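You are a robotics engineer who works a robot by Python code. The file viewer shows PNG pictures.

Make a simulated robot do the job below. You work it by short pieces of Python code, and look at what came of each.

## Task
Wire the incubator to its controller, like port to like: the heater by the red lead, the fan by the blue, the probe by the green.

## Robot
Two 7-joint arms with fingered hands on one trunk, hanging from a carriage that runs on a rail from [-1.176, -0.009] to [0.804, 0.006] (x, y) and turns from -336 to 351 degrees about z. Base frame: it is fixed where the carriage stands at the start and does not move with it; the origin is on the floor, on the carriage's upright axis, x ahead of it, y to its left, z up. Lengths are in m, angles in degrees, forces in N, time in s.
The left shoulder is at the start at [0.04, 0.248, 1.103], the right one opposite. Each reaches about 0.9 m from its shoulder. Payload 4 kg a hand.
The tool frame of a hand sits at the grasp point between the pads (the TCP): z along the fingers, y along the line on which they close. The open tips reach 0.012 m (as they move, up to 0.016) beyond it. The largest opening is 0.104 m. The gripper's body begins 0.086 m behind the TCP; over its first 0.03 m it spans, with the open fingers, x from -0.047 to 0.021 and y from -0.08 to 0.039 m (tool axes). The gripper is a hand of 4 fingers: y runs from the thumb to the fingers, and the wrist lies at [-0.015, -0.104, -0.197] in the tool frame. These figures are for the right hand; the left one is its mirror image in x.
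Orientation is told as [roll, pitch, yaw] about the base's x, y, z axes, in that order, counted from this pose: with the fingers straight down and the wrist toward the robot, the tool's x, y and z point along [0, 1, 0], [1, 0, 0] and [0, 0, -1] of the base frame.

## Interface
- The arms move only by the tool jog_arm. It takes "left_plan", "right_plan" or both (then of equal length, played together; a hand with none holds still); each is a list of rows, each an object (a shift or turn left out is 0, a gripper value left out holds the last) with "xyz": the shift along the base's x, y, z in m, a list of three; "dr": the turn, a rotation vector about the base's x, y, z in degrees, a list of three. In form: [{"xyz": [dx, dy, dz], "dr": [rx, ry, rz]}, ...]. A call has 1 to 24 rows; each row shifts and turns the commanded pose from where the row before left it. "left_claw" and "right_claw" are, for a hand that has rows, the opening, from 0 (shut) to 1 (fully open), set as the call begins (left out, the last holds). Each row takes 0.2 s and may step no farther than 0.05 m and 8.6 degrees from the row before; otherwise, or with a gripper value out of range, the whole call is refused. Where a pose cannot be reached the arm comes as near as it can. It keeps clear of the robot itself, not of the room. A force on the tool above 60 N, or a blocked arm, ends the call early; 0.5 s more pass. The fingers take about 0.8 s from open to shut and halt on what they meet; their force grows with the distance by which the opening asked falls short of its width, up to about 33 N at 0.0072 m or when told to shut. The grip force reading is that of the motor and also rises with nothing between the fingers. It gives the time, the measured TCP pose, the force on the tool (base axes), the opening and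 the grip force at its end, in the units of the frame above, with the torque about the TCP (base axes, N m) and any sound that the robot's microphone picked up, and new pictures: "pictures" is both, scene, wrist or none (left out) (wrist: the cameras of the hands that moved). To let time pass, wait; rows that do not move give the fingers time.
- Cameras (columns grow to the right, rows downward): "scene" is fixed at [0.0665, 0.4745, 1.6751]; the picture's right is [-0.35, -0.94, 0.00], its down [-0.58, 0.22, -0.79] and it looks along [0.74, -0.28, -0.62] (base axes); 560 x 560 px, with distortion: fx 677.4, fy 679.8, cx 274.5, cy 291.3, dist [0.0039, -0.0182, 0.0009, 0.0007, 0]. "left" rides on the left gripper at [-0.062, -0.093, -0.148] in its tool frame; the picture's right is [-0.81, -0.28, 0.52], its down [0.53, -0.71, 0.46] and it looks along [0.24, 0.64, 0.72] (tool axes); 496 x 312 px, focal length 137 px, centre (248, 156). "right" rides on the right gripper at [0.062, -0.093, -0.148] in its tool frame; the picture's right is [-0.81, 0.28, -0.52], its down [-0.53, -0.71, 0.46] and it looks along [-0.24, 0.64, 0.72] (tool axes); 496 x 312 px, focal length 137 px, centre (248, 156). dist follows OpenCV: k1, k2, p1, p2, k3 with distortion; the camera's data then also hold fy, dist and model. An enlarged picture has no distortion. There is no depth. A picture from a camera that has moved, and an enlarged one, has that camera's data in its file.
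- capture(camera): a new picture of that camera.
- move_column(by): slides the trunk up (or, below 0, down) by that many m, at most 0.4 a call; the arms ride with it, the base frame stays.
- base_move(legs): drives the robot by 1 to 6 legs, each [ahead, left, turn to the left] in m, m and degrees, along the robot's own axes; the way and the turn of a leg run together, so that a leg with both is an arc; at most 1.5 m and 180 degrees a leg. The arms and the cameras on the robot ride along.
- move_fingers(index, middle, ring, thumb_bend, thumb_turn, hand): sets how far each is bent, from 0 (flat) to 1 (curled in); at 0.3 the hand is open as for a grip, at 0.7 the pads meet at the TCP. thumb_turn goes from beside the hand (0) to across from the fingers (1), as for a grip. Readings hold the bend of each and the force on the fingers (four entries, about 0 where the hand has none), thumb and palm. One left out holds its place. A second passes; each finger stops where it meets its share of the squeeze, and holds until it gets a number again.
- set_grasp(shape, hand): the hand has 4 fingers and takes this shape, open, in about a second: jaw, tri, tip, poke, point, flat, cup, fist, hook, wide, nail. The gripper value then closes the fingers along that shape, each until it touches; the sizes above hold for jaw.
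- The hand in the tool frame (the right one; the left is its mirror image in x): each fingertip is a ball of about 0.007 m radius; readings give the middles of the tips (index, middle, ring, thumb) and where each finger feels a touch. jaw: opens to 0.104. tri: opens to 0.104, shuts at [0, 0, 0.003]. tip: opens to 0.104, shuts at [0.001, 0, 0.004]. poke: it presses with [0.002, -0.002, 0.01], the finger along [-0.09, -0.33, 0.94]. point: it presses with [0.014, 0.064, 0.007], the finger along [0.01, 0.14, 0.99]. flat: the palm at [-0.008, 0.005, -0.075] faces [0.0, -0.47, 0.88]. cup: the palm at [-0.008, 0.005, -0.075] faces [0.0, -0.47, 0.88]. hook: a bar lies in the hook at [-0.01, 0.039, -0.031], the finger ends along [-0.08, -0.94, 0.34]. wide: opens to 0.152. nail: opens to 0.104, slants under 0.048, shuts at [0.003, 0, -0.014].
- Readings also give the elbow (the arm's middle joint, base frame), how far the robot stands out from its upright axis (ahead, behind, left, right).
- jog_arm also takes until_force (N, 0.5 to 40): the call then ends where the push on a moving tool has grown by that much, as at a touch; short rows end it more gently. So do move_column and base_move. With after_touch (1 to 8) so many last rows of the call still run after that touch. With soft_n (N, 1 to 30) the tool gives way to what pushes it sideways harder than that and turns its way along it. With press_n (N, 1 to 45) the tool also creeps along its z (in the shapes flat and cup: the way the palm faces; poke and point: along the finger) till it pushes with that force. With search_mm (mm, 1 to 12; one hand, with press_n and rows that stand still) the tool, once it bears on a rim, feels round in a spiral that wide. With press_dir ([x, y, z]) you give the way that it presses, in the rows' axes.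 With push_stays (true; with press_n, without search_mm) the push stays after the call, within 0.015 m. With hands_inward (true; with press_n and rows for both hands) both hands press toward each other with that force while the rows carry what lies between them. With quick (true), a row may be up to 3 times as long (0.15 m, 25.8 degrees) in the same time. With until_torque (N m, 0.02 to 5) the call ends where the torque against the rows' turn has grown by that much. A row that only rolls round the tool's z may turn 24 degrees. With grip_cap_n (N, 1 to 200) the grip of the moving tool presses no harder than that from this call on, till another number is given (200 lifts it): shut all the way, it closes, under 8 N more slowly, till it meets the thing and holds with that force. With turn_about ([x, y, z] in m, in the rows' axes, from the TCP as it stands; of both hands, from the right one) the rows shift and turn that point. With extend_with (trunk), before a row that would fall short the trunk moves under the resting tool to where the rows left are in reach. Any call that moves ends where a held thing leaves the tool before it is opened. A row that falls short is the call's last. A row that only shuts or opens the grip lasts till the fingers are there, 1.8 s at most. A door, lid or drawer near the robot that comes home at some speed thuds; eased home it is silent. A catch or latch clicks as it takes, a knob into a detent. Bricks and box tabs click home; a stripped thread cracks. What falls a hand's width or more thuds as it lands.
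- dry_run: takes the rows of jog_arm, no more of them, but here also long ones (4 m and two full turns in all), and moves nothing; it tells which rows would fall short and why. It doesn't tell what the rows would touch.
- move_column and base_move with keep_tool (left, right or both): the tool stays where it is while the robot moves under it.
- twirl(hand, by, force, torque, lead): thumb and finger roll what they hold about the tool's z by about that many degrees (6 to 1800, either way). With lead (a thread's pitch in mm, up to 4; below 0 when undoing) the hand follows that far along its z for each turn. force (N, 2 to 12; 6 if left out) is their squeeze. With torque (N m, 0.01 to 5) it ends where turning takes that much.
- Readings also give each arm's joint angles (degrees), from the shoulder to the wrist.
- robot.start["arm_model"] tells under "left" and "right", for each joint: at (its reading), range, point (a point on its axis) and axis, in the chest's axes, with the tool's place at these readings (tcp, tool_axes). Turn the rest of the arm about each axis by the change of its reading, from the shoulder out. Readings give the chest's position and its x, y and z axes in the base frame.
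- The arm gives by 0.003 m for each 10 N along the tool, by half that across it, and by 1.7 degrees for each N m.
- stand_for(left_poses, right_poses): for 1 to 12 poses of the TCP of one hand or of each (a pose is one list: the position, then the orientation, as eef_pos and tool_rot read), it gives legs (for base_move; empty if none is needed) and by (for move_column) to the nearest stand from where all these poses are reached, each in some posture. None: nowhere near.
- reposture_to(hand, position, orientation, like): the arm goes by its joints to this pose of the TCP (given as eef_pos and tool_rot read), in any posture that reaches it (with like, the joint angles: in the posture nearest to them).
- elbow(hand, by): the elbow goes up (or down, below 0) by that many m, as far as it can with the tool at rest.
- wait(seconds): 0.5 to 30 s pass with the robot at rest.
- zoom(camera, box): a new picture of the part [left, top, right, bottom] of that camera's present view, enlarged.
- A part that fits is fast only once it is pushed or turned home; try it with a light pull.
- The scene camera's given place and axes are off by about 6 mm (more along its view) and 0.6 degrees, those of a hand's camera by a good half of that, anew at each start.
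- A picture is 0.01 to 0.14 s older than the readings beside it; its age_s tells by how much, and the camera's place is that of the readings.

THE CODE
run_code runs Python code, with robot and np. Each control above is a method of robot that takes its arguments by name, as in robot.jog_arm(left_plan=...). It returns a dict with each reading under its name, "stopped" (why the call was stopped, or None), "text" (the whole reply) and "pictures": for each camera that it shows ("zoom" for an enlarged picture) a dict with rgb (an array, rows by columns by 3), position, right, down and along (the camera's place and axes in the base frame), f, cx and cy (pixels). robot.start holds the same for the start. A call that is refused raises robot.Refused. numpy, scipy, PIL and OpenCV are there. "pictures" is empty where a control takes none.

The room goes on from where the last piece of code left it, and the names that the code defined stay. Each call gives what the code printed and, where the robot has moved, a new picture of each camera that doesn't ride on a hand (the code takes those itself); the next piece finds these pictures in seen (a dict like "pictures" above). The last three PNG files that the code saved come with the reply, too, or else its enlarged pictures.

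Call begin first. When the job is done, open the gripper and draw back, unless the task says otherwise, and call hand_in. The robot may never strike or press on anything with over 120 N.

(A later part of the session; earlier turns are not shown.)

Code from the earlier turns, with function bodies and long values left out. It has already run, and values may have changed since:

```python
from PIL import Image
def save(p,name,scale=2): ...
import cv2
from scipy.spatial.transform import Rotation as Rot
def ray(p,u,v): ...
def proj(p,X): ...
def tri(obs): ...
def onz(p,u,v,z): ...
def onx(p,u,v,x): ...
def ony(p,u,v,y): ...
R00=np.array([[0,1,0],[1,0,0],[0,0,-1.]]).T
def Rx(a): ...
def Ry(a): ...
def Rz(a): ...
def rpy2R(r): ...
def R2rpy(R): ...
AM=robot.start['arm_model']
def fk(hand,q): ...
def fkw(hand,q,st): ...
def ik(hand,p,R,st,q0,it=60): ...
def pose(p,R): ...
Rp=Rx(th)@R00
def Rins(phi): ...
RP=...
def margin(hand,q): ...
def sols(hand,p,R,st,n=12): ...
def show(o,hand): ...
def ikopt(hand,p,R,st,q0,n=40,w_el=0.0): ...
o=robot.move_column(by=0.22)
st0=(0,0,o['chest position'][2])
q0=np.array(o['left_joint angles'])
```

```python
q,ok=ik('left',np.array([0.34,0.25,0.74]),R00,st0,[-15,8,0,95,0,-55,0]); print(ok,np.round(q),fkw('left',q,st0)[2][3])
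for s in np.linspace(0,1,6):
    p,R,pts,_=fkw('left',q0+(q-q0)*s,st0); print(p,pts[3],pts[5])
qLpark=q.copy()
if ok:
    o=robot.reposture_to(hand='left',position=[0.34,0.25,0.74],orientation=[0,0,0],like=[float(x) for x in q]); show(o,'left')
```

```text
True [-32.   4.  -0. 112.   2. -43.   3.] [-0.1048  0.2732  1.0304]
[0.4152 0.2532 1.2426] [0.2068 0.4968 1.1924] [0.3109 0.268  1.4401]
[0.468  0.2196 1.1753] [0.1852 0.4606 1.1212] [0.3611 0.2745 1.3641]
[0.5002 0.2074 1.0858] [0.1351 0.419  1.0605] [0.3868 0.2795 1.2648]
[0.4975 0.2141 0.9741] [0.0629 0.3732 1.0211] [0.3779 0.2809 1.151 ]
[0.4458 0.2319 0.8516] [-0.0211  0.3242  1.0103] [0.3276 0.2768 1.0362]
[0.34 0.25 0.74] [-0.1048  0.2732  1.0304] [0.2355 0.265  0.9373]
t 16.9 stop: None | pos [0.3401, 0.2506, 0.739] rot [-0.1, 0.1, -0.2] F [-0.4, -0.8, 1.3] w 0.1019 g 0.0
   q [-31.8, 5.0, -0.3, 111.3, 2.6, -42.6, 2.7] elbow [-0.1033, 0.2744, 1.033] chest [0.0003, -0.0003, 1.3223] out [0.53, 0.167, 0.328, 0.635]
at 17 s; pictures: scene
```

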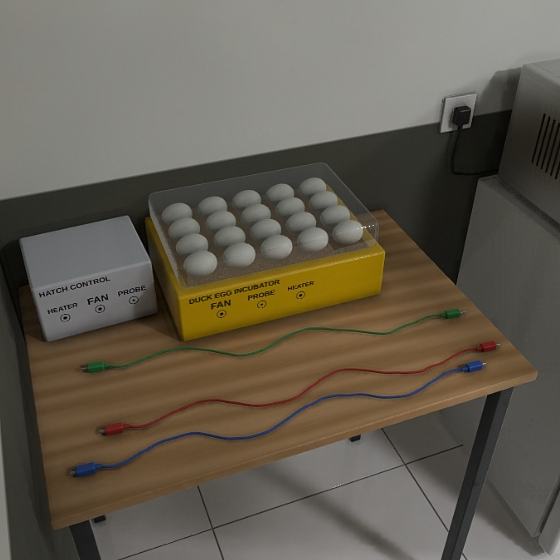

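```python
S1=robot.capture(camera='scene')['pictures']['scene']
stR=(0.55,80,1.322)
qh,ok=ikopt('right',[0.85,0.36,1.04],Rp,stR,[74,30,-119,94,-137,86,-11]); print(ok,np.round(qh))
pH,RH,pts,_=fkw('right',qh,st0); print(pH,R2rpy(RH),pts[3])
q0=np.array(o['right_joint angles'])
for s in np.linspace(0,1,11):
    p,R,pts,_=fkw('right',q0+(qh-q0)*s,st0); print(p,pts[3],pts[5])
```

```text
True [ 110.   43. -128.  135. -116.   98.   -3.]
[ 0.4025 -0.2337  1.0392] [ 15.   0. -80.] [ 0.2844 -0.4527  1.3897]
[ 0.4535 -0.5515  1.2106] [ 0.0635 -0.5504  1.2013] [ 0.3492 -0.5665  1.4078]
[ 0.547  -0.5376  1.2307] [ 0.0933 -0.542   1.1906] [ 0.3866 -0.5109  1.3843]
[ 0.6208 -0.4811  1.288 ] [ 0.1257 -0.5323  1.1864] [ 0.4152 -0.4454  1.3685]
[ 0.6554 -0.3724  1.3608] [ 0.159  -0.5215  1.1894] [ 0.4317 -0.3744  1.3582]
[ 0.6343 -0.2242  1.4134] [ 0.1916 -0.5101  1.2   ] [ 0.4349 -0.3031  1.3499]
[ 0.5594 -0.0731  1.4107] [ 0.2215 -0.4985  1.218 ] [ 0.4254 -0.2375  1.3398]
[0.4579 0.0341 1.3389] [ 0.2473 -0.4872  1.2427] [ 0.4062 -0.183   1.3248]
[0.3723 0.0622 1.2183] [ 0.2675 -0.4766  1.2734] [ 0.3819 -0.1442  1.3038]
[0.3362 0.0061 1.0972] [ 0.281  -0.4672  1.309 ] [ 0.3573 -0.1241  1.2778]
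[ 0.3548 -0.1073  1.028 ] [ 0.2869 -0.4592  1.3482] [ 0.336  -0.1238  1.2503]
[ 0.4025 -0.2337  1.0392] [ 0.2844 -0.4527  1.3897] [ 0.3198 -0.1422  1.2258]
at 17 s; pictures: none, as the robot has not moved
```

```python
qh,ok=ik('right',np.array([0.88,0.40,0.99]),Rp,stR,[85,35,-119,110,-130,88,-11]); print(ok,np.round(qh),fkw('right',qh,st0)[0],fkw('right',qh,stR)[2][3])
def goq(hand,q,st):
    p,R,_,_=fkw(hand,q,st)
    return robot.reposture_to(hand=hand,position=[float(x) for x in p],orientation=[float(x) for x in R2rpy(R)],like=[float(x) for x in q])
print('max x',max(fkw('right',q0+(qh-q0)*s,st0)[0][0] for s in np.linspace(0,1,21)))
for s in (0.33,0.68,1.0):
    o=goq('right',q0+(qh-q0)*s,st0); show(o,'right')
    if o['stopped']: break
```

```text
True [  95.   48. -121.  125. -128.   98.  -12.] [ 0.4471 -0.2563  0.9892] [1.0632 0.1945 1.3255]
max x 0.6668737946961193
t 19.8 stop: None | pos [0.6658, -0.3848, 1.3462] rot [-81.7, -30.4, 58.5] F [0.1, 0.1, -0.9] w 0.101 g 0.1
   q [-43.6, 108.2, 38.7, 113.2, -27.1, -37.2, 66.0] elbow [0.1412, -0.5489, 1.3952] chest [-0.0005, 0.0002, 1.3216] out [0.706, 0.167, 0.326, 0.628]
t 24.3 stop: None | pos [0.4676, 0.0142, 1.1927] rot [-103.8, 56.2, 145.3] F [0.9, 0.3, 0.4] w 0.101 g 0.1
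   q [61.8, 53.1, -68.7, 119.4, -66.1, 38.7, -7.2] elbow [0.2389, -0.4906, 1.2325] chest [-0.0001, -0.001, 1.3226] out [0.521, 0.166, 0.326, 0.564]
t 26.5 stop: None | pos [0.4479, -0.2573, 0.9897] rot [14.9, 0.1, -80.0] F [-0.4, -0.2, 1.0] w 0.101 g 0.1
   q [93.6, 48.6, -119.9, 125.3, -128.7, 98.1, -12.6] elbow [0.273, -0.4746, 1.321] chest [0.0005, -0.0001, 1.3238] out [0.476, 0.167, 0.326, 0.551]
at 27 s; pictures: scene
```

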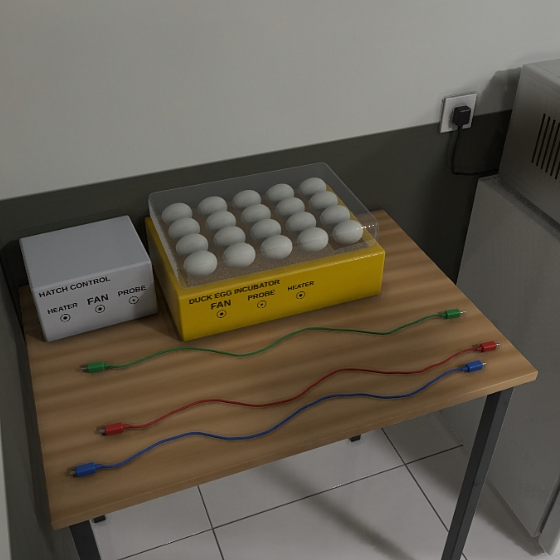

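```python
o=robot.base_move(legs=[[0,0,80]]); show(o,'right'); print(o['robot x, y, heading'])
h=np.radians(o['robot x, y, heading'][2]-0.44)
o=robot.base_move(legs=[[0.4*np.cos(h),-0.4*np.sin(h),0]]); show(o,'right'); print(o['robot x, y, heading'])
p=robot.capture(camera='right')['pictures']['right']; save(p,'r.png')
p=robot.capture(camera='left')['pictures']['left']; save(p,'l.png')
```

```text
t 35.4 stop: stopped in leg 1: the robot was blocked (the scanner: something stands in an arm's way); the commanded pose is now the measured one | pos [0.3621, 0.3672, 0.9903] rot [14.8, 0.2, -4.6] F [0.1, -0.3, 0.0] w 0.101 g 0.0
   q [93.6, 48.6, -119.8, 125.3, -128.7, 98.1, -12.6] elbow [0.5278, 0.1426, 1.3229] chest [0.0007, -0.0001, 1.3238] out [0.476, 0.166, 0.325, 0.551]
[0.0014, -0.0033, 74.9]
t 38.3 stop: None | pos [0.7582, 0.3687, 0.9887] rot [14.8, 0.2, -4.7] F [0.4, 0.1, 0.7] w 0.101 g 0.1
   q [93.6, 48.6, -119.8, 125.3, -128.7, 98.1, -12.6] elbow [0.9257, 0.1465, 1.324] chest [0.3959, 0.0038, 1.322] out [0.476, 0.167, 0.325, 0.551]
[0.3939, 0.0018, 75.1]
at 38 s; pictures: scene, r.png, l.png
```

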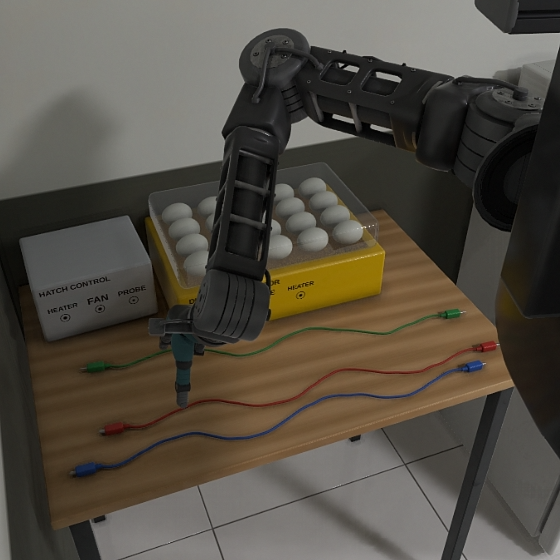

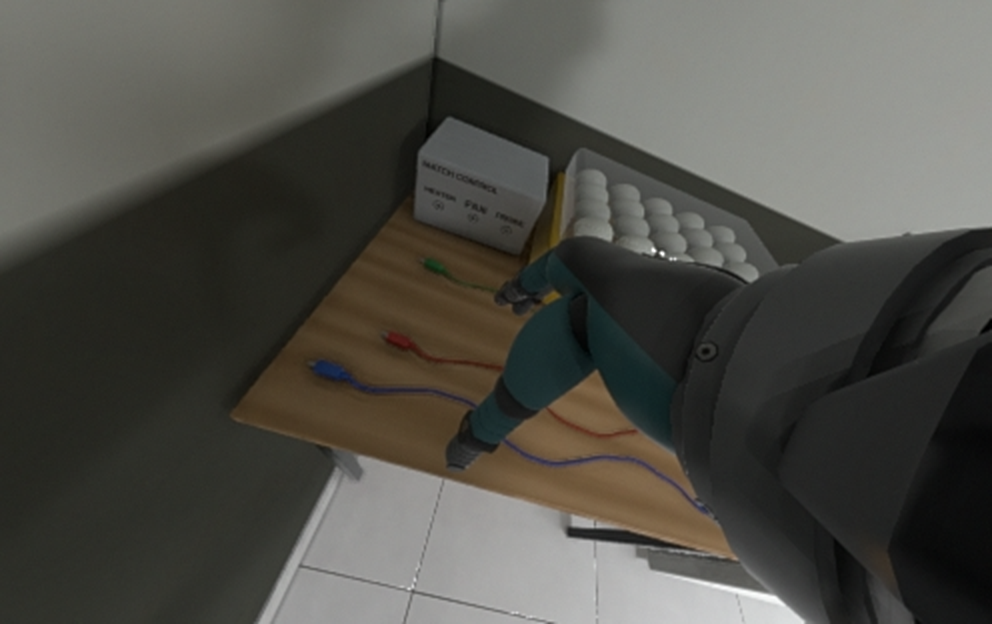

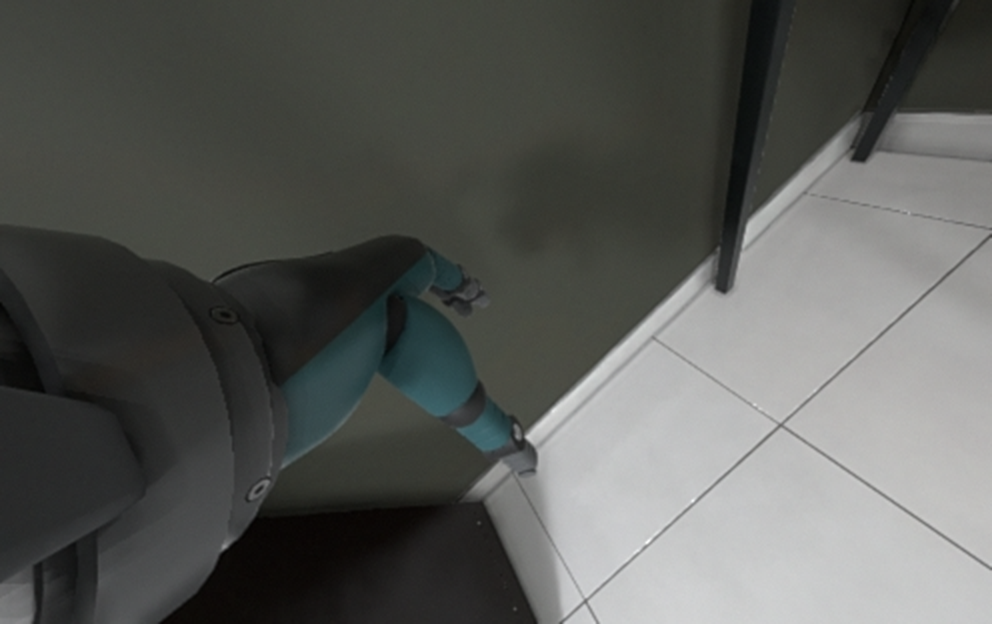

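```python
print(o['text'])
print([onz(p,u/2,v/2,0) for u,v in [(484,500),(565,620),(520,472),(650,338)]])
print([ony(p,u/2,v/2,0.61) for u,v in [(480,503),(270,517)]])
```

```text
time: 38.3
left_eef_pos: [0.2416, 0.3962, 0.74]
left_tool_rot: [-0.2, 0.2, 74.8]
left_force: [-0.3, 0.2, -0.3]
left_torque: [-0.03, -0.04, -0.02]
left_grip_width: 0.1019
left_grasp_force: 0.2
left_shape: tri
left_bend: [0.31, 0.3, 0.95, 0.3, 0.97]
left_finger forces: [0.0, 0.1, 0.0, 0.0, 0.1, 0.1]
left_fingertips: [[-0.008, 0.059, 0.0033], [0.0087, 0.0586, 0.004], [0.0242, -0.0082, -0.0566], [-0.0002, -0.0598, 0.0016]]
left_joint angles: [-31.7, 4.6, -0.1, 111.2, 2.7, -42.7, 2.3]
left_elbow: [0.1038, -0.0257, 1.0302]
right_eef_pos: [0.7582, 0.3687, 0.9887]
right_tool_rot: [14.8, 0.2, -4.7]
right_force: [0.4, 0.1, 0.7]
right_torque: [0.01, 0.04, -0.01]
right_grip_width: 0.101
right_grasp_force: 0.1
right_shape: tri
right_bend: [0.31, 0.3, 0.95, 0.32, 0.97]
right_finger forces: [0.1, 0.0, 0.0, 0.0, 0.1, 0.0]
right_fingertips: [[0.0097, 0.0568, 0.0034], [-0.0089, 0.0593, 0.0042], [-0.0248, -0.0068, -0.0556], [-0.0001, -0.0604, 0.0024]]
right_joint angles: [93.6, 48.6, -119.8, 125.3, -128.7, 98.1, -12.6]
right_elbow: [0.9257, 0.1465, 1.324]
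trunk travel left (down, up): [-0.445, 0.318]
robot x, y, heading: [0.3939, 0.0018, 75.1]
stands out: [0.476, 0.167, 0.325, 0.551]
chest position: [0.3959, 0.0038, 1.322]
chest axes: [[0.2577, 0.9662, 0.0], [-0.9662, 0.2577, -0.0002], [-0.0002, 0.0001, 1.0]]
stops so far: 1
[array([-0.2286,  0.5746,  0.    ]), array([-0.1615,  0.2525,  0.    ]), array([-0.077 ,  0.5632,  0.    ]), array([0.5003, 0.5931, 0.    ])]
[array([-0.3073,  0.61  , -0.1049]), array([-0.2901,  0.61  ,  0.5793])]
at 38 s; pictures: none, as the robot has not moved
```

```python
h=np.radians(75.1-0.44)
o=robot.base_move(legs=[[0.155*np.cos(h),-0.155*np.sin(h),0],[0,0,4]]); show(o,'right'); print(o['robot x, y, heading'])
LAST=o
def cur(hand,o=None):
    o=o or LAST; return np.array(o[hand+'_eef_pos']),rpy2R(o[hand+'_tool_rot'])
def stance(o=None):
    o=o or LAST; a=o['chest axes'][0]; return (o['chest position'][0],np.degrees(np.arctan2(a[1],a[0])),o['chest position'][2])
def rows_to(hand,p,R=None,step=0.03,astep=6.0):
    p0,R0_=cur(hand); R=R0_ if R is None else R
    d=np.array(p,float)-p0; rv=Rot.from_matrix(R@R0_.T).as_rotvec(degrees=True)
    n=int(max(1,np.ceil(np.linalg.norm(d)/step),np.ceil(np.linalg.norm(rv)/astep)))
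    return [{"xyz":[float(x) for x in d/n],"dr":[float(x) for x in rv/n]} for _ in range(n)]
def jog(hand,rows,claw=None,**kw):
    global LAST
    a={hand+'_plan':rows}
    if claw is not None: a[hand+'_claw']=claw
    LAST=robot.jog_arm(**a,**kw); return LAST
def mv(hand,p,R=None,step=0.03,astep=6.0,claw=None,verbose=True,check=True,**kw):
    rows=rows_to(hand,p,R,step,astep)
    for i in range(0,len(rows),24):
        if check:
            t=robot.dry_run(**{hand+'_plan':rows[i:i+24]})['text']
            if not t.startswith('every row is in reach'): raise RuntimeError(t)
        o=jog(hand,rows[i:i+24],claw,**kw)
        if o['stopped']: break
    if verbose: show(o,hand)
    if o['stopped'] and not kw.get('until_force'): raise RuntimeError(o['stopped'])
    return o
def zoomat(cam,X,half,ref=None):
    ref=ref or robot.capture(camera=cam)['pictures'][cam]
    u,v=proj(ref,X); H,W=ref['rgb'].shape[:2]
    u=min(max(u,half),W-half); v=min(max(v,half),H-half)
    box=[int(round(u-half)),int(round(v-half))]; box+= [box[0]+2*half,box[1]+2*half]
    return robot.zoom(camera=cam,box=box)['pictures']['zoom']
o=mv('right',[0.93,0.42,0.90],Rp,claw=0.35)
ref=robot.capture(camera='right')['pictures']['right']; save(ref,'r.png')
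z1=zoomat('right',[1.118,0.4377,0.845],40,ref); print(z1['rgb'].shape,z1['f']); save(z1,'z1.png',1)
z2=zoomat('right',[1.0,0.47,0.807],26,ref); print(z2['rgb'].shape,z2['f']); save(z2,'z2.png',1)
```

```text
t 40.3 stop: None | pos [0.8878, 0.3958, 0.9895] rot [14.8, 0.1, -0.9] F [0.0, 0.4, 0.0] w 0.101 g 0.1
   q [93.6, 48.5, -119.8, 125.3, -128.7, 98.1, -12.6] elbow [1.0674, 0.1839, 1.3247] chest [0.5515, 0.005, 1.3226] out [0.476, 0.167, 0.325, 0.551]
[0.5516, -0.0003, 79.0]
t 41.6 stop: None | pos [0.9286, 0.4195, 0.8993] rot [15.1, 0.0, 0.1] F [0.0, 0.1, -0.6] w 0.0404 g 3.3
   q [85.4, 47.0, -124.3, 112.2, -138.0, 86.3, -14.5] elbow [1.0642, 0.1878, 1.285] chest [0.5514, 0.0052, 1.3226] out [0.503, 0.167, 0.326, 0.548]
(312, 496, 3) 534.6
(312, 496, 3) 822.5
at 42 s; pictures: scene, r.png, z1.png, z2.png
```

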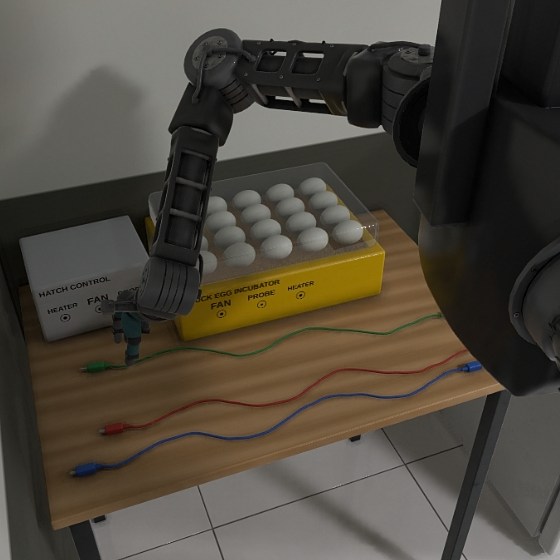

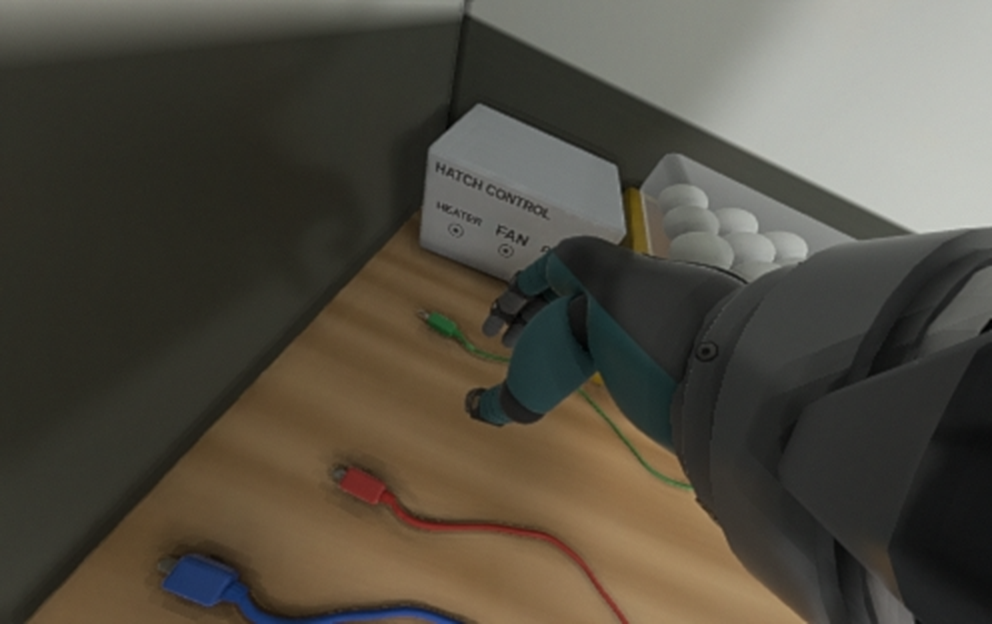

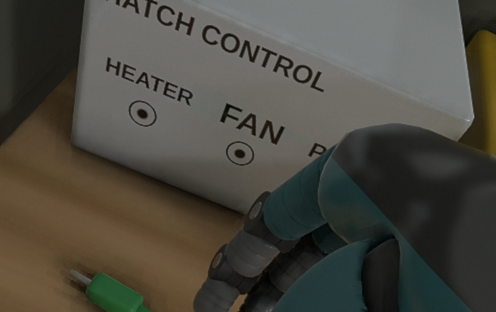

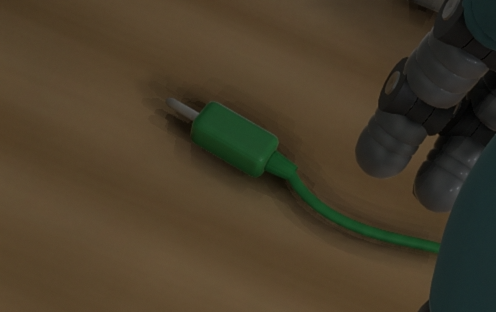

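```python
PORT={'cH':np.array([1.116,0.5032,0.8444]),'cF':np.array([1.118,0.4377,0.8454]),'cP':np.array([1.12,0.3725,0.8469]),
      'iF':np.array([1.022,0.2241,0.8458]),'iP':np.array([1.021,0.1434,0.8463]),'iH':np.array([1.02,0.0631,0.8467])}
VIEWS=[]
def survey(hand,names,extra={}):
    ref=robot.capture(camera=hand)['pictures'][hand]
    V={'hand':hand,'ref':ref,'z':{},'tool':cur(hand)}
    pts={n:PORT[n] for n in names}; pts.update(extra)
    for n,X in pts.items():
        if (np.array(X)-ref['position'])@ref['along']<0.03: continue
        u,v=proj(ref,X)
        if 10<u<486 and 10<v<302: V['z'][n]=zoomat(hand,X,26,ref)
    VIEWS.append(V); return V
PL={'gL':[1.0,0.47,0.807],'rL':[0.848,0.464,0.807],'bL':[0.782,0.52,0.807]}
C=['cH','cF','cP']
survey('right',C,PL)
for p,R in [([0.92,0.35,0.90],Rp),([0.83,0.40,0.90],Rp),([0.86,0.43,0.90],Rz(-45)@Rp),([0.98,0.43,0.90],Rx(10)@Rz(-45)@Rp),([1.01,0.43,0.89],Rins(20)),([0.92,0.38,0.88],Rins(10))]:
    o=mv('right',p,R); o=jog('right',[{}]*2); survey('right',C+['iF','iP'],PL)
def sheet(ims,cols,name):
    ims=[np.asarray(i).astype(np.uint8) for i in ims]; h,w=ims[0].shape[:2]; rows=-(-len(ims)//cols)
    S=np.zeros((rows*h,cols*w,3),np.uint8)
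    for k,i in enumerate(ims): S[(k//cols)*h:(k//cols+1)*h,(k%cols)*w:(k%cols+1)*w]=i
    Image.fromarray(S).save(name)
sheet([V['ref']['rgb'] for V in VIEWS],3,'views.png')
```

```text
t 42.8 stop: None | pos [0.9224, 0.3496, 0.9001] rot [15.2, 0.0, 0.0] F [0.5, 0.1, -0.1] w 0.0368 g 0.0
   q [86.0, 52.0, -129.6, 124.1, -142.9, 90.4, -7.3] elbow [1.0833, 0.1627, 1.2863] chest [0.5515, 0.0052, 1.3226] out [0.434, 0.167, 0.326, 0.568]
t 44.5 stop: None | pos [0.8307, 0.4, 0.8991] rot [14.7, 0.1, 0.0] F [-0.2, -0.4, 0.3] w 0.0369 g 0.0
   q [81.2, 34.4, -120.6, 114.0, -133.1, 96.0, -4.3] elbow [1.0121, 0.2384, 1.2646] chest [0.5516, 0.005, 1.3226] out [0.466, 0.167, 0.326, 0.487]
t 47.0 stop: None | pos [0.8582, 0.4298, 0.9019] rot [14.7, 0.0, -45.2] F [0.1, 0.1, -0.8] w 0.0369 g 0.0
   q [76.4, 28.2, -109.4, 89.9, -108.2, 103.8, 16.5] elbow [0.9802, 0.2526, 1.2445] chest [0.5516, 0.0043, 1.3257] out [0.57, 0.166, 0.326, 0.454]
t 49.0 stop: None | pos [0.9802, 0.4301, 0.8997] rot [22.2, 6.6, -45.0] F [0.1, 0.1, -0.1] w 0.0369 g 0.1
   q [79.0, 45.4, -113.1, 97.2, -120.3, 93.2, 13.5] elbow [1.0573, 0.1901, 1.2647] chest [0.5515, 0.0043, 1.3257] out [0.562, 0.166, 0.326, 0.539]
t 51.5 stop: None | pos [1.0098, 0.4312, 0.8911] rot [15.0, 20.4, -90.3] F [0.6, -0.4, 0.1] w 0.0369 g 0.1
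   q [74.7, 49.9, -102.8, 86.2, -101.3, 86.1, 36.5] elbow [1.0669, 0.1699, 1.2547] chest [0.5511, 0.0045, 1.3214] out [0.587, 0.167, 0.326, 0.552]
t 53.3 stop: None | pos [0.9205, 0.3825, 0.8778] rot [15.2, 10.3, -89.9] F [-0.1, 1.0, 0.5] w 0.0369 g 0.0
   q [71.8, 43.3, -103.3, 91.7, -96.6, 94.0, 47.0] elbow [1.0455, 0.1972, 1.2349] chest [0.5511, 0.0045, 1.3215] out [0.557, 0.167, 0.326, 0.525]
at 54 s; pictures: scene, views.png
```

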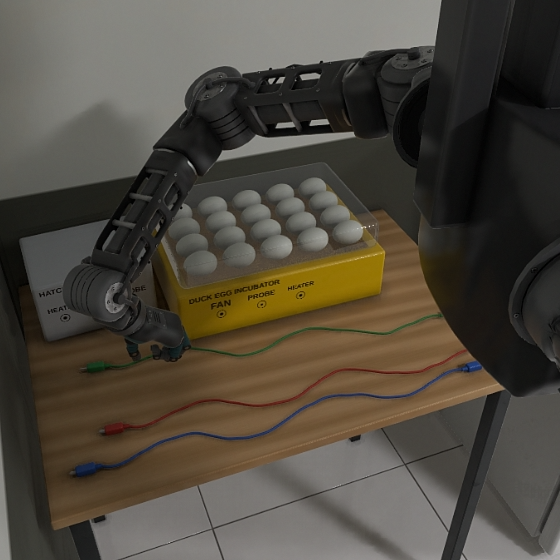

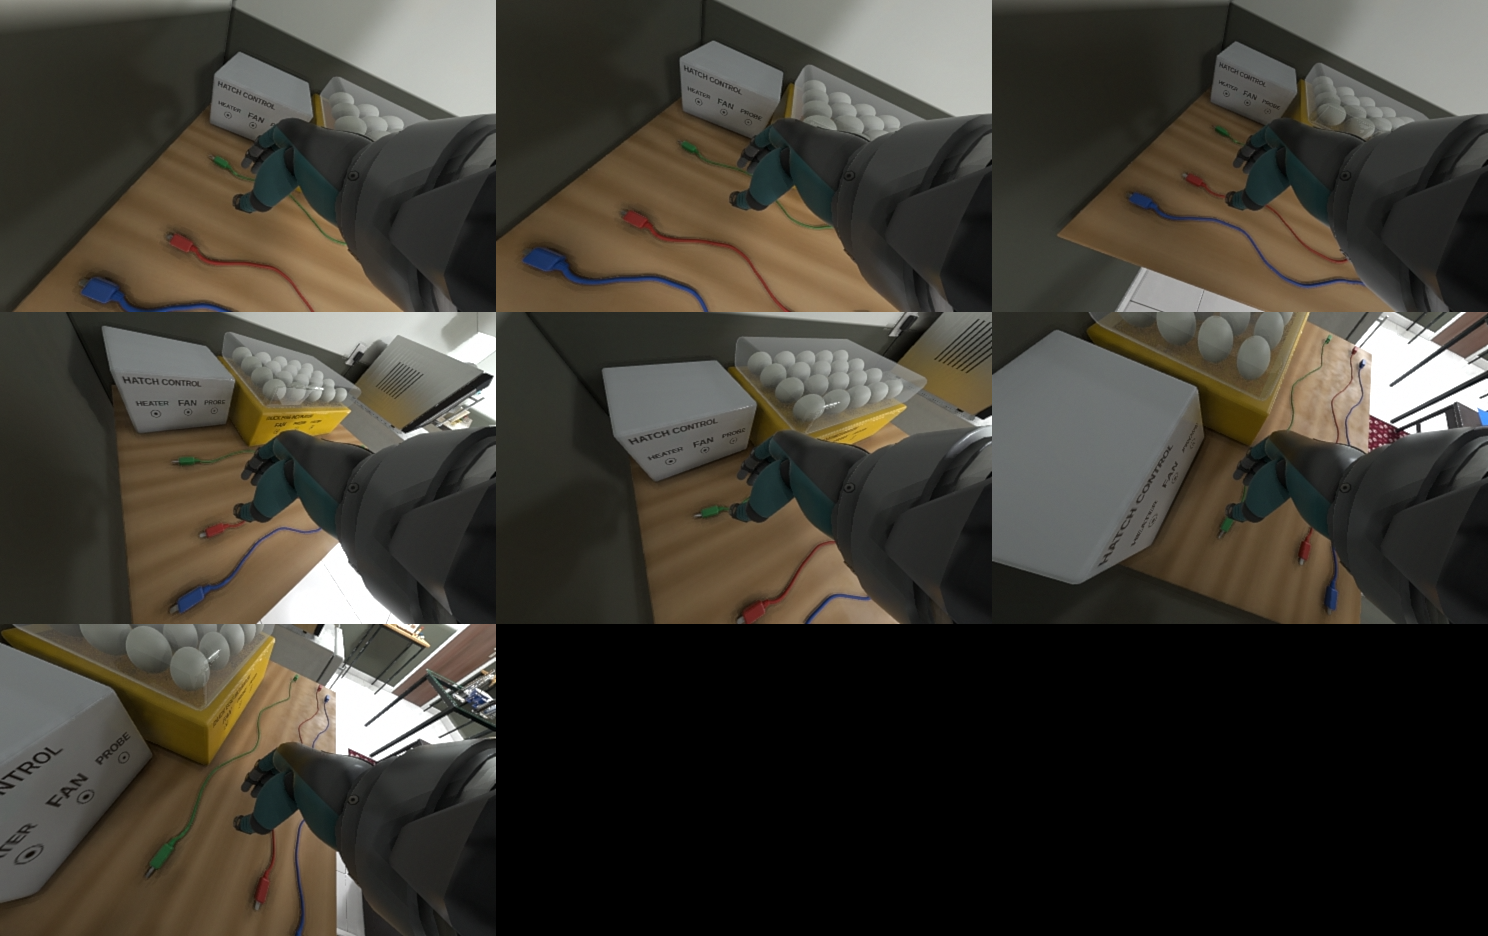

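```python
from scipy import ndimage as ndi
def projN(p,X):
    d=X-np.array(p['position']); z=d@np.array(p['along'])
    return p['cx']+p['f']*(d@np.array(p['right']))/z, p['cy']+p.get('fy',p['f'])*(d@np.array(p['down']))/z
def warp(p,X0,e1,e2,half=0.02,res=0.0002):
    n=int(round(half/res)); a=np.arange(-n,n+1)*res
    G=np.array(X0)+a[None,:,None]*np.array(e1)+a[:,None,None]*np.array(e2)
    u,v=projN(p,G)
    return cv2.remap(np.asarray(p['rgb']).astype(np.uint8),(u-0.5+PIXOFF).astype(np.float32),(v-0.5+PIXOFF).astype(np.float32),cv2.INTER_CUBIC),G
PIXOFF=0.0
def findring(p,X0,rr=0.0083,half=0.022):
    im,G=warp(p,X0,[0,-1,0],[0,0,-1],half)
    g=im[...,:2].astype(float).mean(2)+1; bg=ndi.gaussian_filter(ndi.grey_closing(g,size=(45,45)),4); d=np.clip(1-g/bg,0,1)
    best=None
    for r_ in np.arange(rr-0.001,rr+0.00101,0.0002):
        a=np.arange(-55,56)*0.0002; r=np.hypot(a[:,None],a[None,:])
        T=np.exp(-((r-r_)/0.0006)**2)+0.7*(r<0.002)
        m=cv2.matchTemplate(d.astype(np.float32),T.astype(np.float32),cv2.TM_CCOEFF_NORMED)
        j=np.unravel_index(m.argmax(),m.shape)
        if best is None or m[j]>best[0]: best=(m[j],j,r_,m)
    sc,(iy,ix),r_,m=best
    def sub(a,b,c): return 0.5*(a-c)/(a-2*b+c)
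    dy=dx=0
    if 0<iy<m.shape[0]-1 and 0<ix<m.shape[1]-1: dy=sub(*m[iy-1:iy+2,ix]); dx=sub(*m[iy,ix-1:ix+2])
    else: sc=0
    cy_,cx_=iy+55+dy,ix+55+dx; n=(im.shape[0]-1)/2
    X=np.array(X0)+np.array([0,-(cx_-n),-(cy_-n)])*0.0002
    im=np.clip(im*1.6,0,255).astype(np.uint8).copy(); cv2.circle(im,(int(round(cx_)),int(round(cy_))),2,(255,0,0),-1)
    return X,float(sc),r_,im
ims=[];OBS=[]
for k,V in enumerate(VIEWS):
    for n in C:
        if n in V['z']:
            X,sc,r_,im=findring(V['z'][n],PORT[n]); print(k,n,X,round(sc,2),round(r_,4))
            cv2.putText(im,f'{k}{n}',(2,15),0,0.5,(0,255,0),1); ims.append(im)
            if sc>0.55: OBS.append((k,n,proj(V['z'][n],X)))
sheet(ims,6,'rings.png')
```

```text
0 cH [1.116  0.5111 0.8437] 0.77 0.0087
0 cF [1.118  0.444  0.8446] 0.78 0.0087
0 cP [1.12   0.3736 0.8456] 0.17 0.0077
1 cH [1.116  0.5137 0.8427] 0.76 0.0089
1 cF [1.118  0.4461 0.8435] 0.77 0.0087
1 cP [1.12   0.3794 0.8443] 0.92 0.0087
2 cH [1.116  0.5126 0.8457] 0.78 0.0087
2 cF [1.118  0.4457 0.8464] 0.78 0.0087
2 cP [1.12   0.3795 0.8471] 0.92 0.0087
3 cH [1.116  0.5055 0.8447] 0.78 0.0087
3 cF [1.118  0.4391 0.8457] 0.78 0.0087
3 cP [1.12   0.3733 0.8467] 0.92 0.0085
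4 cH [1.116  0.5093 0.8369] 0.73 0.0089
4 cF [1.118  0.441  0.8385] 0.73 0.0089
4 cP [1.12   0.3738 0.84  ] 0.87 0.0087
5 cH [1.116  0.5059 0.8443] 0.29 0.0073
5 cF [1.118  0.4363 0.8506] 0.28 0.0073
5 cP [1.12   0.3719 0.8545] 0.3 0.0073
6 cH [1.116  0.508  0.8377] 0.74 0.0091
6 cF [1.118  0.439  0.8395] 0.74 0.0089
6 cP [1.12   0.3711 0.8413] 0.87 0.0087
at 54 s; pictures: rings.png
```

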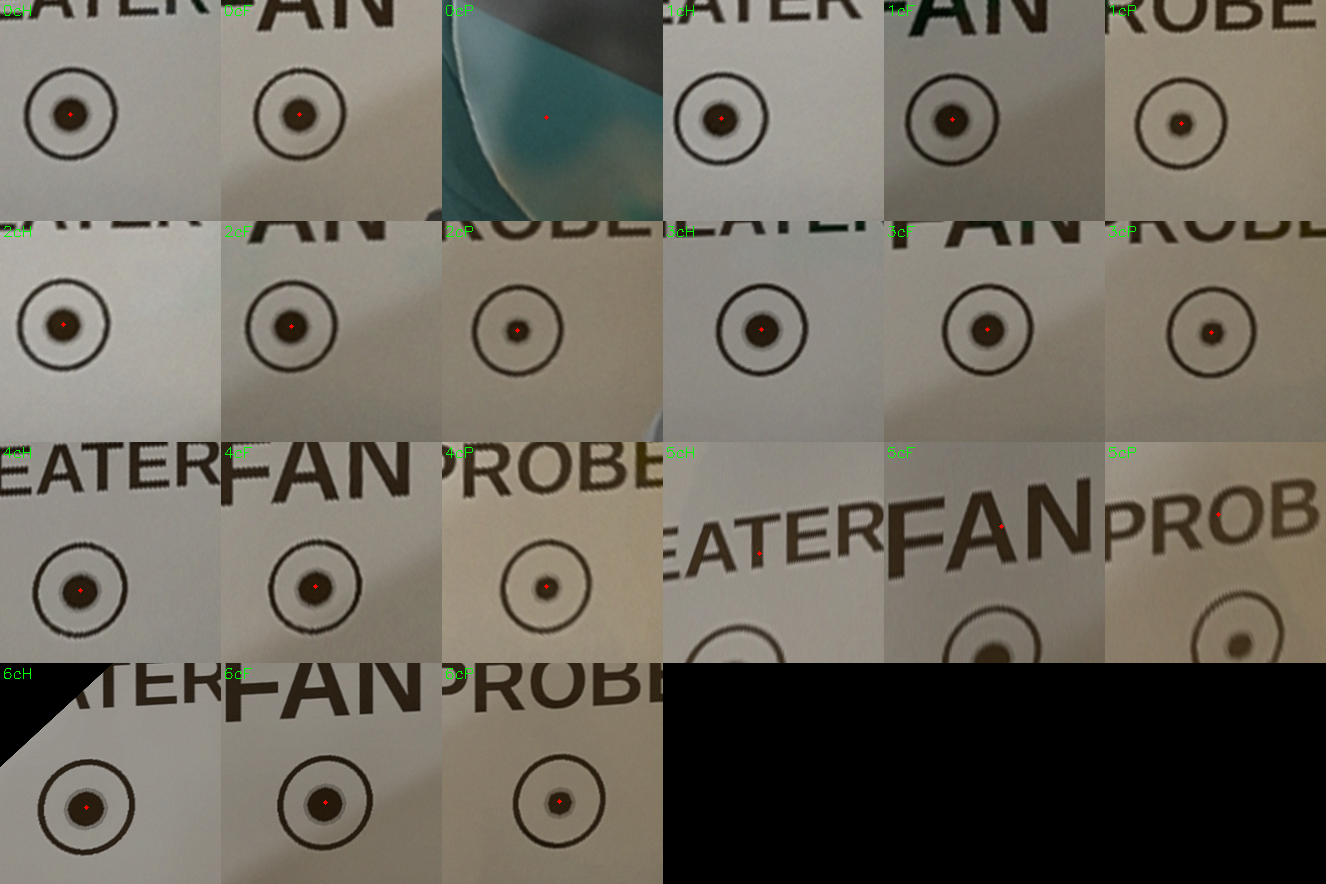

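```python
from scipy.optimize import least_squares
CAL={'right':np.zeros(6),'left':np.zeros(6),'scene':np.zeros(6)}
def corr(p,c,e=None):
    # c: offset in the camera's own axes (m, rad); e: per-view pose error in base axes about the camera
    M=np.array([p['right'],p['down'],p['along']]).T
    pos=np.array(p['position'])+M@c[:3]; M=M@Rot.from_rotvec(c[3:]).as_matrix()
    if e is not None:
        Re=Rot.from_rotvec(e[3:]).as_matrix(); t=np.array(p.get('tcp',pos)); pos=t+Re@(pos-t)+e[:3]; M=Re@M
    q=dict(p); q.update(position=pos,right=M[:,0],down=M[:,1],along=M[:,2]); return q
def bundle(OBS,PTS,sp=0.0005,sr=0.12,px=0.5,verbose=True):
    names=sorted({n for _,n,_ in OBS}); ks=sorted({k for k,_,_ in OBS}); cams=sorted({VIEWS[k]['hand'] for k in ks})
    def unpack(x):
        c={h:x[6*i:6*i+6] for i,h in enumerate(cams)}; b=6*len(cams)
        e={k:x[b+6*i:b+6*i+6] for i,k in enumerate(ks)}; b+=6*len(ks)
        return c,e,{n:x[b+3*i:b+3*i+3] for i,n in enumerate(names)}
    def res(x):
        c,e,P=unpack(x); r=[]
        for k,n,uv in OBS:
            V=VIEWS[k]; p=dict(V['z'][n]); 
            if V.get('tool'): p['tcp']=V['tool'][0]
            r+=list((proj(corr(p,c[V['hand']],e[k]),P[n])-uv)/(px if n in PORT else 2*px))
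        for h in cams:
            s=(0.006,0.6) if h=='scene' else (0.003,0.35)
            r+=list(c[h][:3]/s[0])+list(c[h][3:]/np.radians(s[1]))
        for k in ks:
            f=1e-3 if VIEWS[k]['hand']=='scene' else 1
            r+=list(e[k][:3]/(sp*f))+list(e[k][3:]/np.radians(sr*f))
        for n in names: r+=list((P[n]-PTS[n])/0.1)
        return np.array(r)
    x0=np.r_[np.concatenate([CAL[h] for h in cams]),np.zeros(6*len(ks)),np.concatenate([PTS[n] for n in names])]
    s=least_squares(res,x0,x_scale=0.001); c,e,P=unpack(s.x)
    cov=np.linalg.inv(s.jac.T@s.jac); sc,se,sP=unpack(np.sqrt(np.diag(cov)))
    if verbose:
        print('cost',2*s.cost,'n obs',2*len(OBS),'max px res',np.abs(s.fun[:2*len(OBS)]).max()*px)
        for h in cams: print(h,'mm',c[h][:3]*1e3,'+-',sc[h][:3]*1e3,'deg',np.degrees(c[h][3:]),'+-',np.degrees(sc[h][3:]))
        for n in names: print(n,P[n],'+-',sP[n]*1e3)
        print('view errs mm/deg',np.round([np.r_[e[k][:3]*1e3,np.degrees(e[k][3:])] for k in ks],2).tolist())
    return c,e,P
c,e,P=bundle(OBS,PORT)
```

```text
cost 19.46015398037653 n obs 34 max px res 0.3805682114349622
right mm [ 1.6557  1.2846 -2.5779] +- [1.3044 1.5943 2.1618] deg [-0.0632  0.0145 -0.2563] +- [0.1583 0.1789 0.2104]
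cF [1.1052 0.4424 0.853 ] +- [1.2542 1.1041 2.8885]
cH [1.1016 0.5069 0.853 ] +- [1.3074 1.2629 2.907 ]
cP [1.1087 0.378  0.8529] +- [1.3276 0.9958 2.8938]
view errs mm/deg [[-0.39, 0.18, -0.37, -0.0, 0.08, 0.05], [0.07, 0.37, 0.37, 0.04, -0.07, 0.08], [0.13, -0.46, -0.25, -0.02, 0.06, -0.14], [-0.16, 0.29, -0.05, 0.05, 0.02, 0.03], [0.43, -0.78, 0.62, -0.08, -0.1, -0.06], [-0.08, 0.4, -0.32, 0.01, 0.06, 0.06]]
at 54 s; pictures: none, as the robot has not moved
```

```python
PORT.update(P)
for p,R in [([0.96,0.44,0.90],Rins(45)),([1.02,0.42,0.89],Rx(20)@Rz(-90)@Rx(50)@R00),([0.97,0.38,0.90],Ry(-35)@Rz(-20)@Rp),([0.95,0.40,0.88],Rp)]:
    try:
        o=mv('right',p,R); o=jog('right',[{}]*2); survey('right',C+['iF','iP'],PL)
    except RuntimeError as ex: print('ERR',ex); break
sheet([V['ref']['rgb'] for V in VIEWS[7:]],2,'views.png')
```

```text
t 55.5 stop: None | pos [0.9591, 0.4386, 0.9003] rot [15.1, 44.5, -89.9] F [0.3, 0.0, 0.1] w 0.0369 g 0.0
   q [71.5, 57.9, -102.2, 107.3, -122.9, 71.2, 58.4] elbow [1.0923, 0.1258, 1.2529] chest [0.5508, 0.0046, 1.3215] out [0.535, 0.167, 0.326, 0.581]
t 58.1 stop: None | pos [1.021, 0.4183, 0.8907] rot [50.2, 20.4, -89.8] F [0.7, -0.2, 0.6] w 0.0369 g 0.1
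   q [71.6, 36.0, -109.0, 79.0, -115.8, 102.5, 65.7] elbow [1.0176, 0.2248, 1.2251] chest [0.551, 0.0052, 1.3216] out [0.581, 0.167, 0.326, 0.495]
t 61.8 stop: None | pos [0.9731, 0.38, 0.9014] rot [28.4, -32.9, -24.0] F [0.1, 0.0, -0.8] w 0.0369 g 0.2
   q [81.0, 25.2, -136.9, 97.3, -126.9, 115.3, 13.3] elbow [0.9782, 0.2628, 1.2533] chest [0.5509, 0.0053, 1.3219] out [0.485, 0.167, 0.326, 0.448]
t 64.2 stop: None | pos [0.9482, 0.3998, 0.8792] rot [15.0, 0.2, -0.1] F [0.9, 0.1, 0.4] w 0.0369 g 0.0
   q [87.3, 48.4, -130.5, 113.1, -139.7, 82.7, -11.7] elbow [1.0703, 0.1788, 1.291] chest [0.5506, 0.0052, 1.321] out [0.488, 0.167, 0.326, 0.557]
at 65 s; pictures: scene, views.png
```

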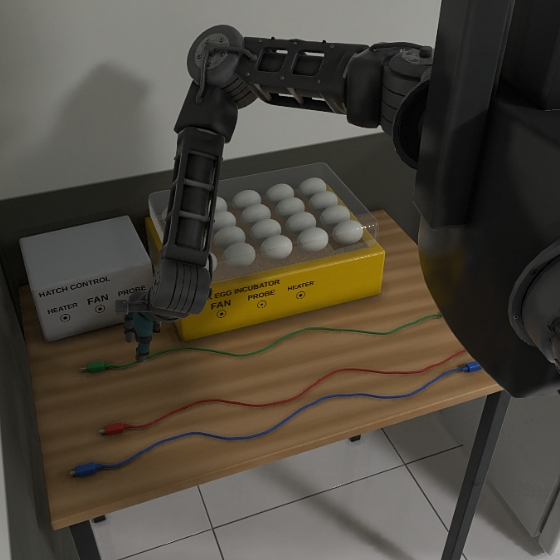

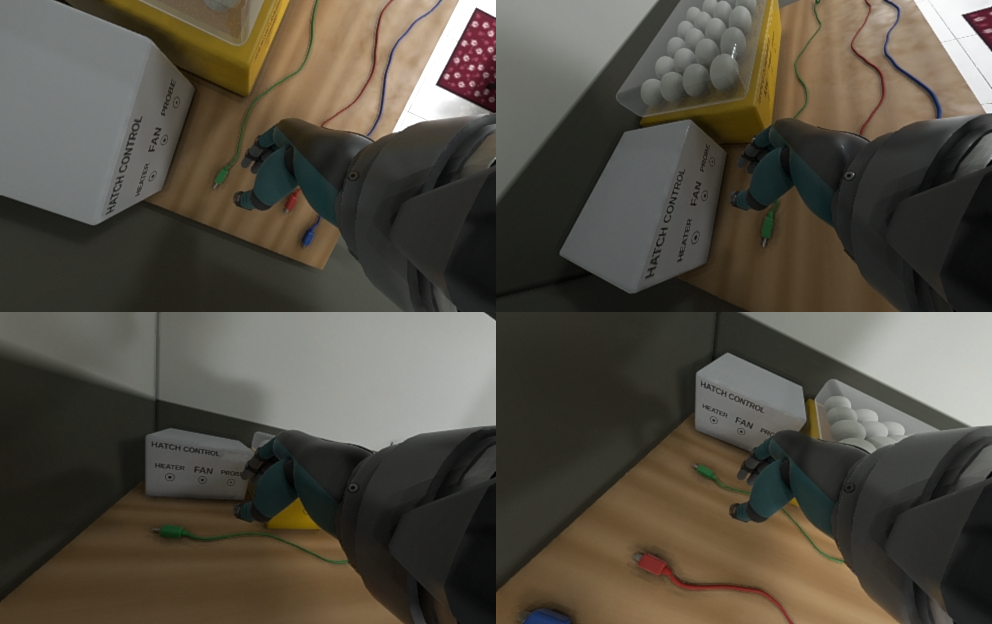

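```python
CAL['right']=c['right']
FACE={'c':3.1,'i':0.0}
def findring(p,X0,yaw,rr=0.0084,half=0.02):
    e1=Rz(yaw)@np.array([0,-1.,0]); e2=np.array([0,0,-1.])
    im,G=warp(p,X0,e1,e2,half)
    g=im[...,:2].astype(float).mean(2)+1; bg=ndi.gaussian_filter(ndi.grey_closing(g,size=(45,45)),4); d=np.clip(1-g/bg,0,1)
    best=None
    for r_ in np.arange(rr-0.0006,rr+0.00061,0.0002):
        a=np.arange(-55,56)*0.0002; r=np.hypot(a[:,None],a[None,:])
        T=np.exp(-((r-r_)/0.0006)**2)+0.7*(r<0.002)
        m=cv2.matchTemplate(d.astype(np.float32),T.astype(np.float32),cv2.TM_CCOEFF_NORMED)
        j=np.unravel_index(m.argmax(),m.shape)
        if best is None or m[j]>best[0]: best=(m[j],j,r_,m)
    sc,(iy,ix),r_,m=best
    def sub(a,b,c): return 0.5*(a-c)/(a-2*b+c)
    dy=dx=0
    if 0<iy<m.shape[0]-1 and 0<ix<m.shape[1]-1: dy=sub(*m[iy-1:iy+2,ix]); dx=sub(*m[iy,ix-1:ix+2])
    else: sc=0
    cy_,cx_=iy+55+dy,ix+55+dx; n=(im.shape[0]-1)/2
    X=np.array(X0)+((cx_-n)*e1+(cy_-n)*e2)*0.0002
    im=np.clip(im*1.6,0,255).astype(np.uint8).copy(); cv2.circle(im,(int(round(cx_)),int(round(cy_))),2,(255,0,0),-1)
    return X,float(sc),r_,im
def detect(names,thr=0.6):
    ims=[];OBS=[]
    for k,V in enumerate(VIEWS):
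        for n in names:
            if n in V['z']:
                pc=corr(V['z'][n],CAL[V['hand']])
                X,sc,r_,im=findring(pc,PORT[n],FACE[n[0]],half=0.02 if V['hand']!='scene' else 0.026)
                im=cv2.resize(im,(160,160))
                cv2.putText(im,f'{k}{n} {sc:.2f}',(2,15),0,0.5,(0,255,0) if sc>thr else (255,0,0),1); ims.append(im)
                if sc>thr: OBS.append((k,n,proj(pc,X)))
    sheet(ims,9,'rings.png'); return OBS
OBS=detect(C)
c,e,P=bundle(OBS,PORT); PORT.update(P); CAL.update(c)
sheet([V['z']['gL']['rgb']*1.0 for V in VIEWS if 'gL' in V['z']],3,'g.png')
```

```text
cost 38.52831853606252 n obs 62 max px res 0.32680517007838716
right mm [ 0.5109  2.4222 -1.243 ] +- [0.7737 0.7083 0.8172] deg [-0.0871  0.0487 -0.2083] +- [0.1192 0.1273 0.133 ]
cF [1.1073 0.4427 0.8495] +- [0.7966 0.5166 0.8024]
cH [1.1038 0.5077 0.8495] +- [0.799  0.7091 0.8356]
cP [1.1107 0.3778 0.8495] +- [0.8301 0.4157 0.7981]
view errs mm/deg [[-0.26, 0.21, -0.23, 0.01, 0.05, 0.05], [0.17, 0.11, 0.44, 0.02, -0.09, 0.03], [0.03, -0.44, -0.27, -0.02, 0.07, -0.14], [-0.25, 0.57, -0.03, 0.08, 0.02, 0.09], [0.88, -0.82, 0.76, -0.07, -0.14, -0.07], [-0.58, -0.7, 0.19, -0.06, 0.0, -0.02], [0.23, 0.34, -0.32, -0.01, 0.05, 0.04], [-0.31, 0.76, -0.41, 0.05, 0.08, 0.08], [0.39, -0.16, 0.26, 0.01, -0.04, -0.03], [-0.41, 0.35, -0.63, -0.01, 0.11, 0.07], [0.11, -0.21, 0.23, 0.01, -0.04, -0.04]]
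at 65 s; pictures: rings.png, g.png
```

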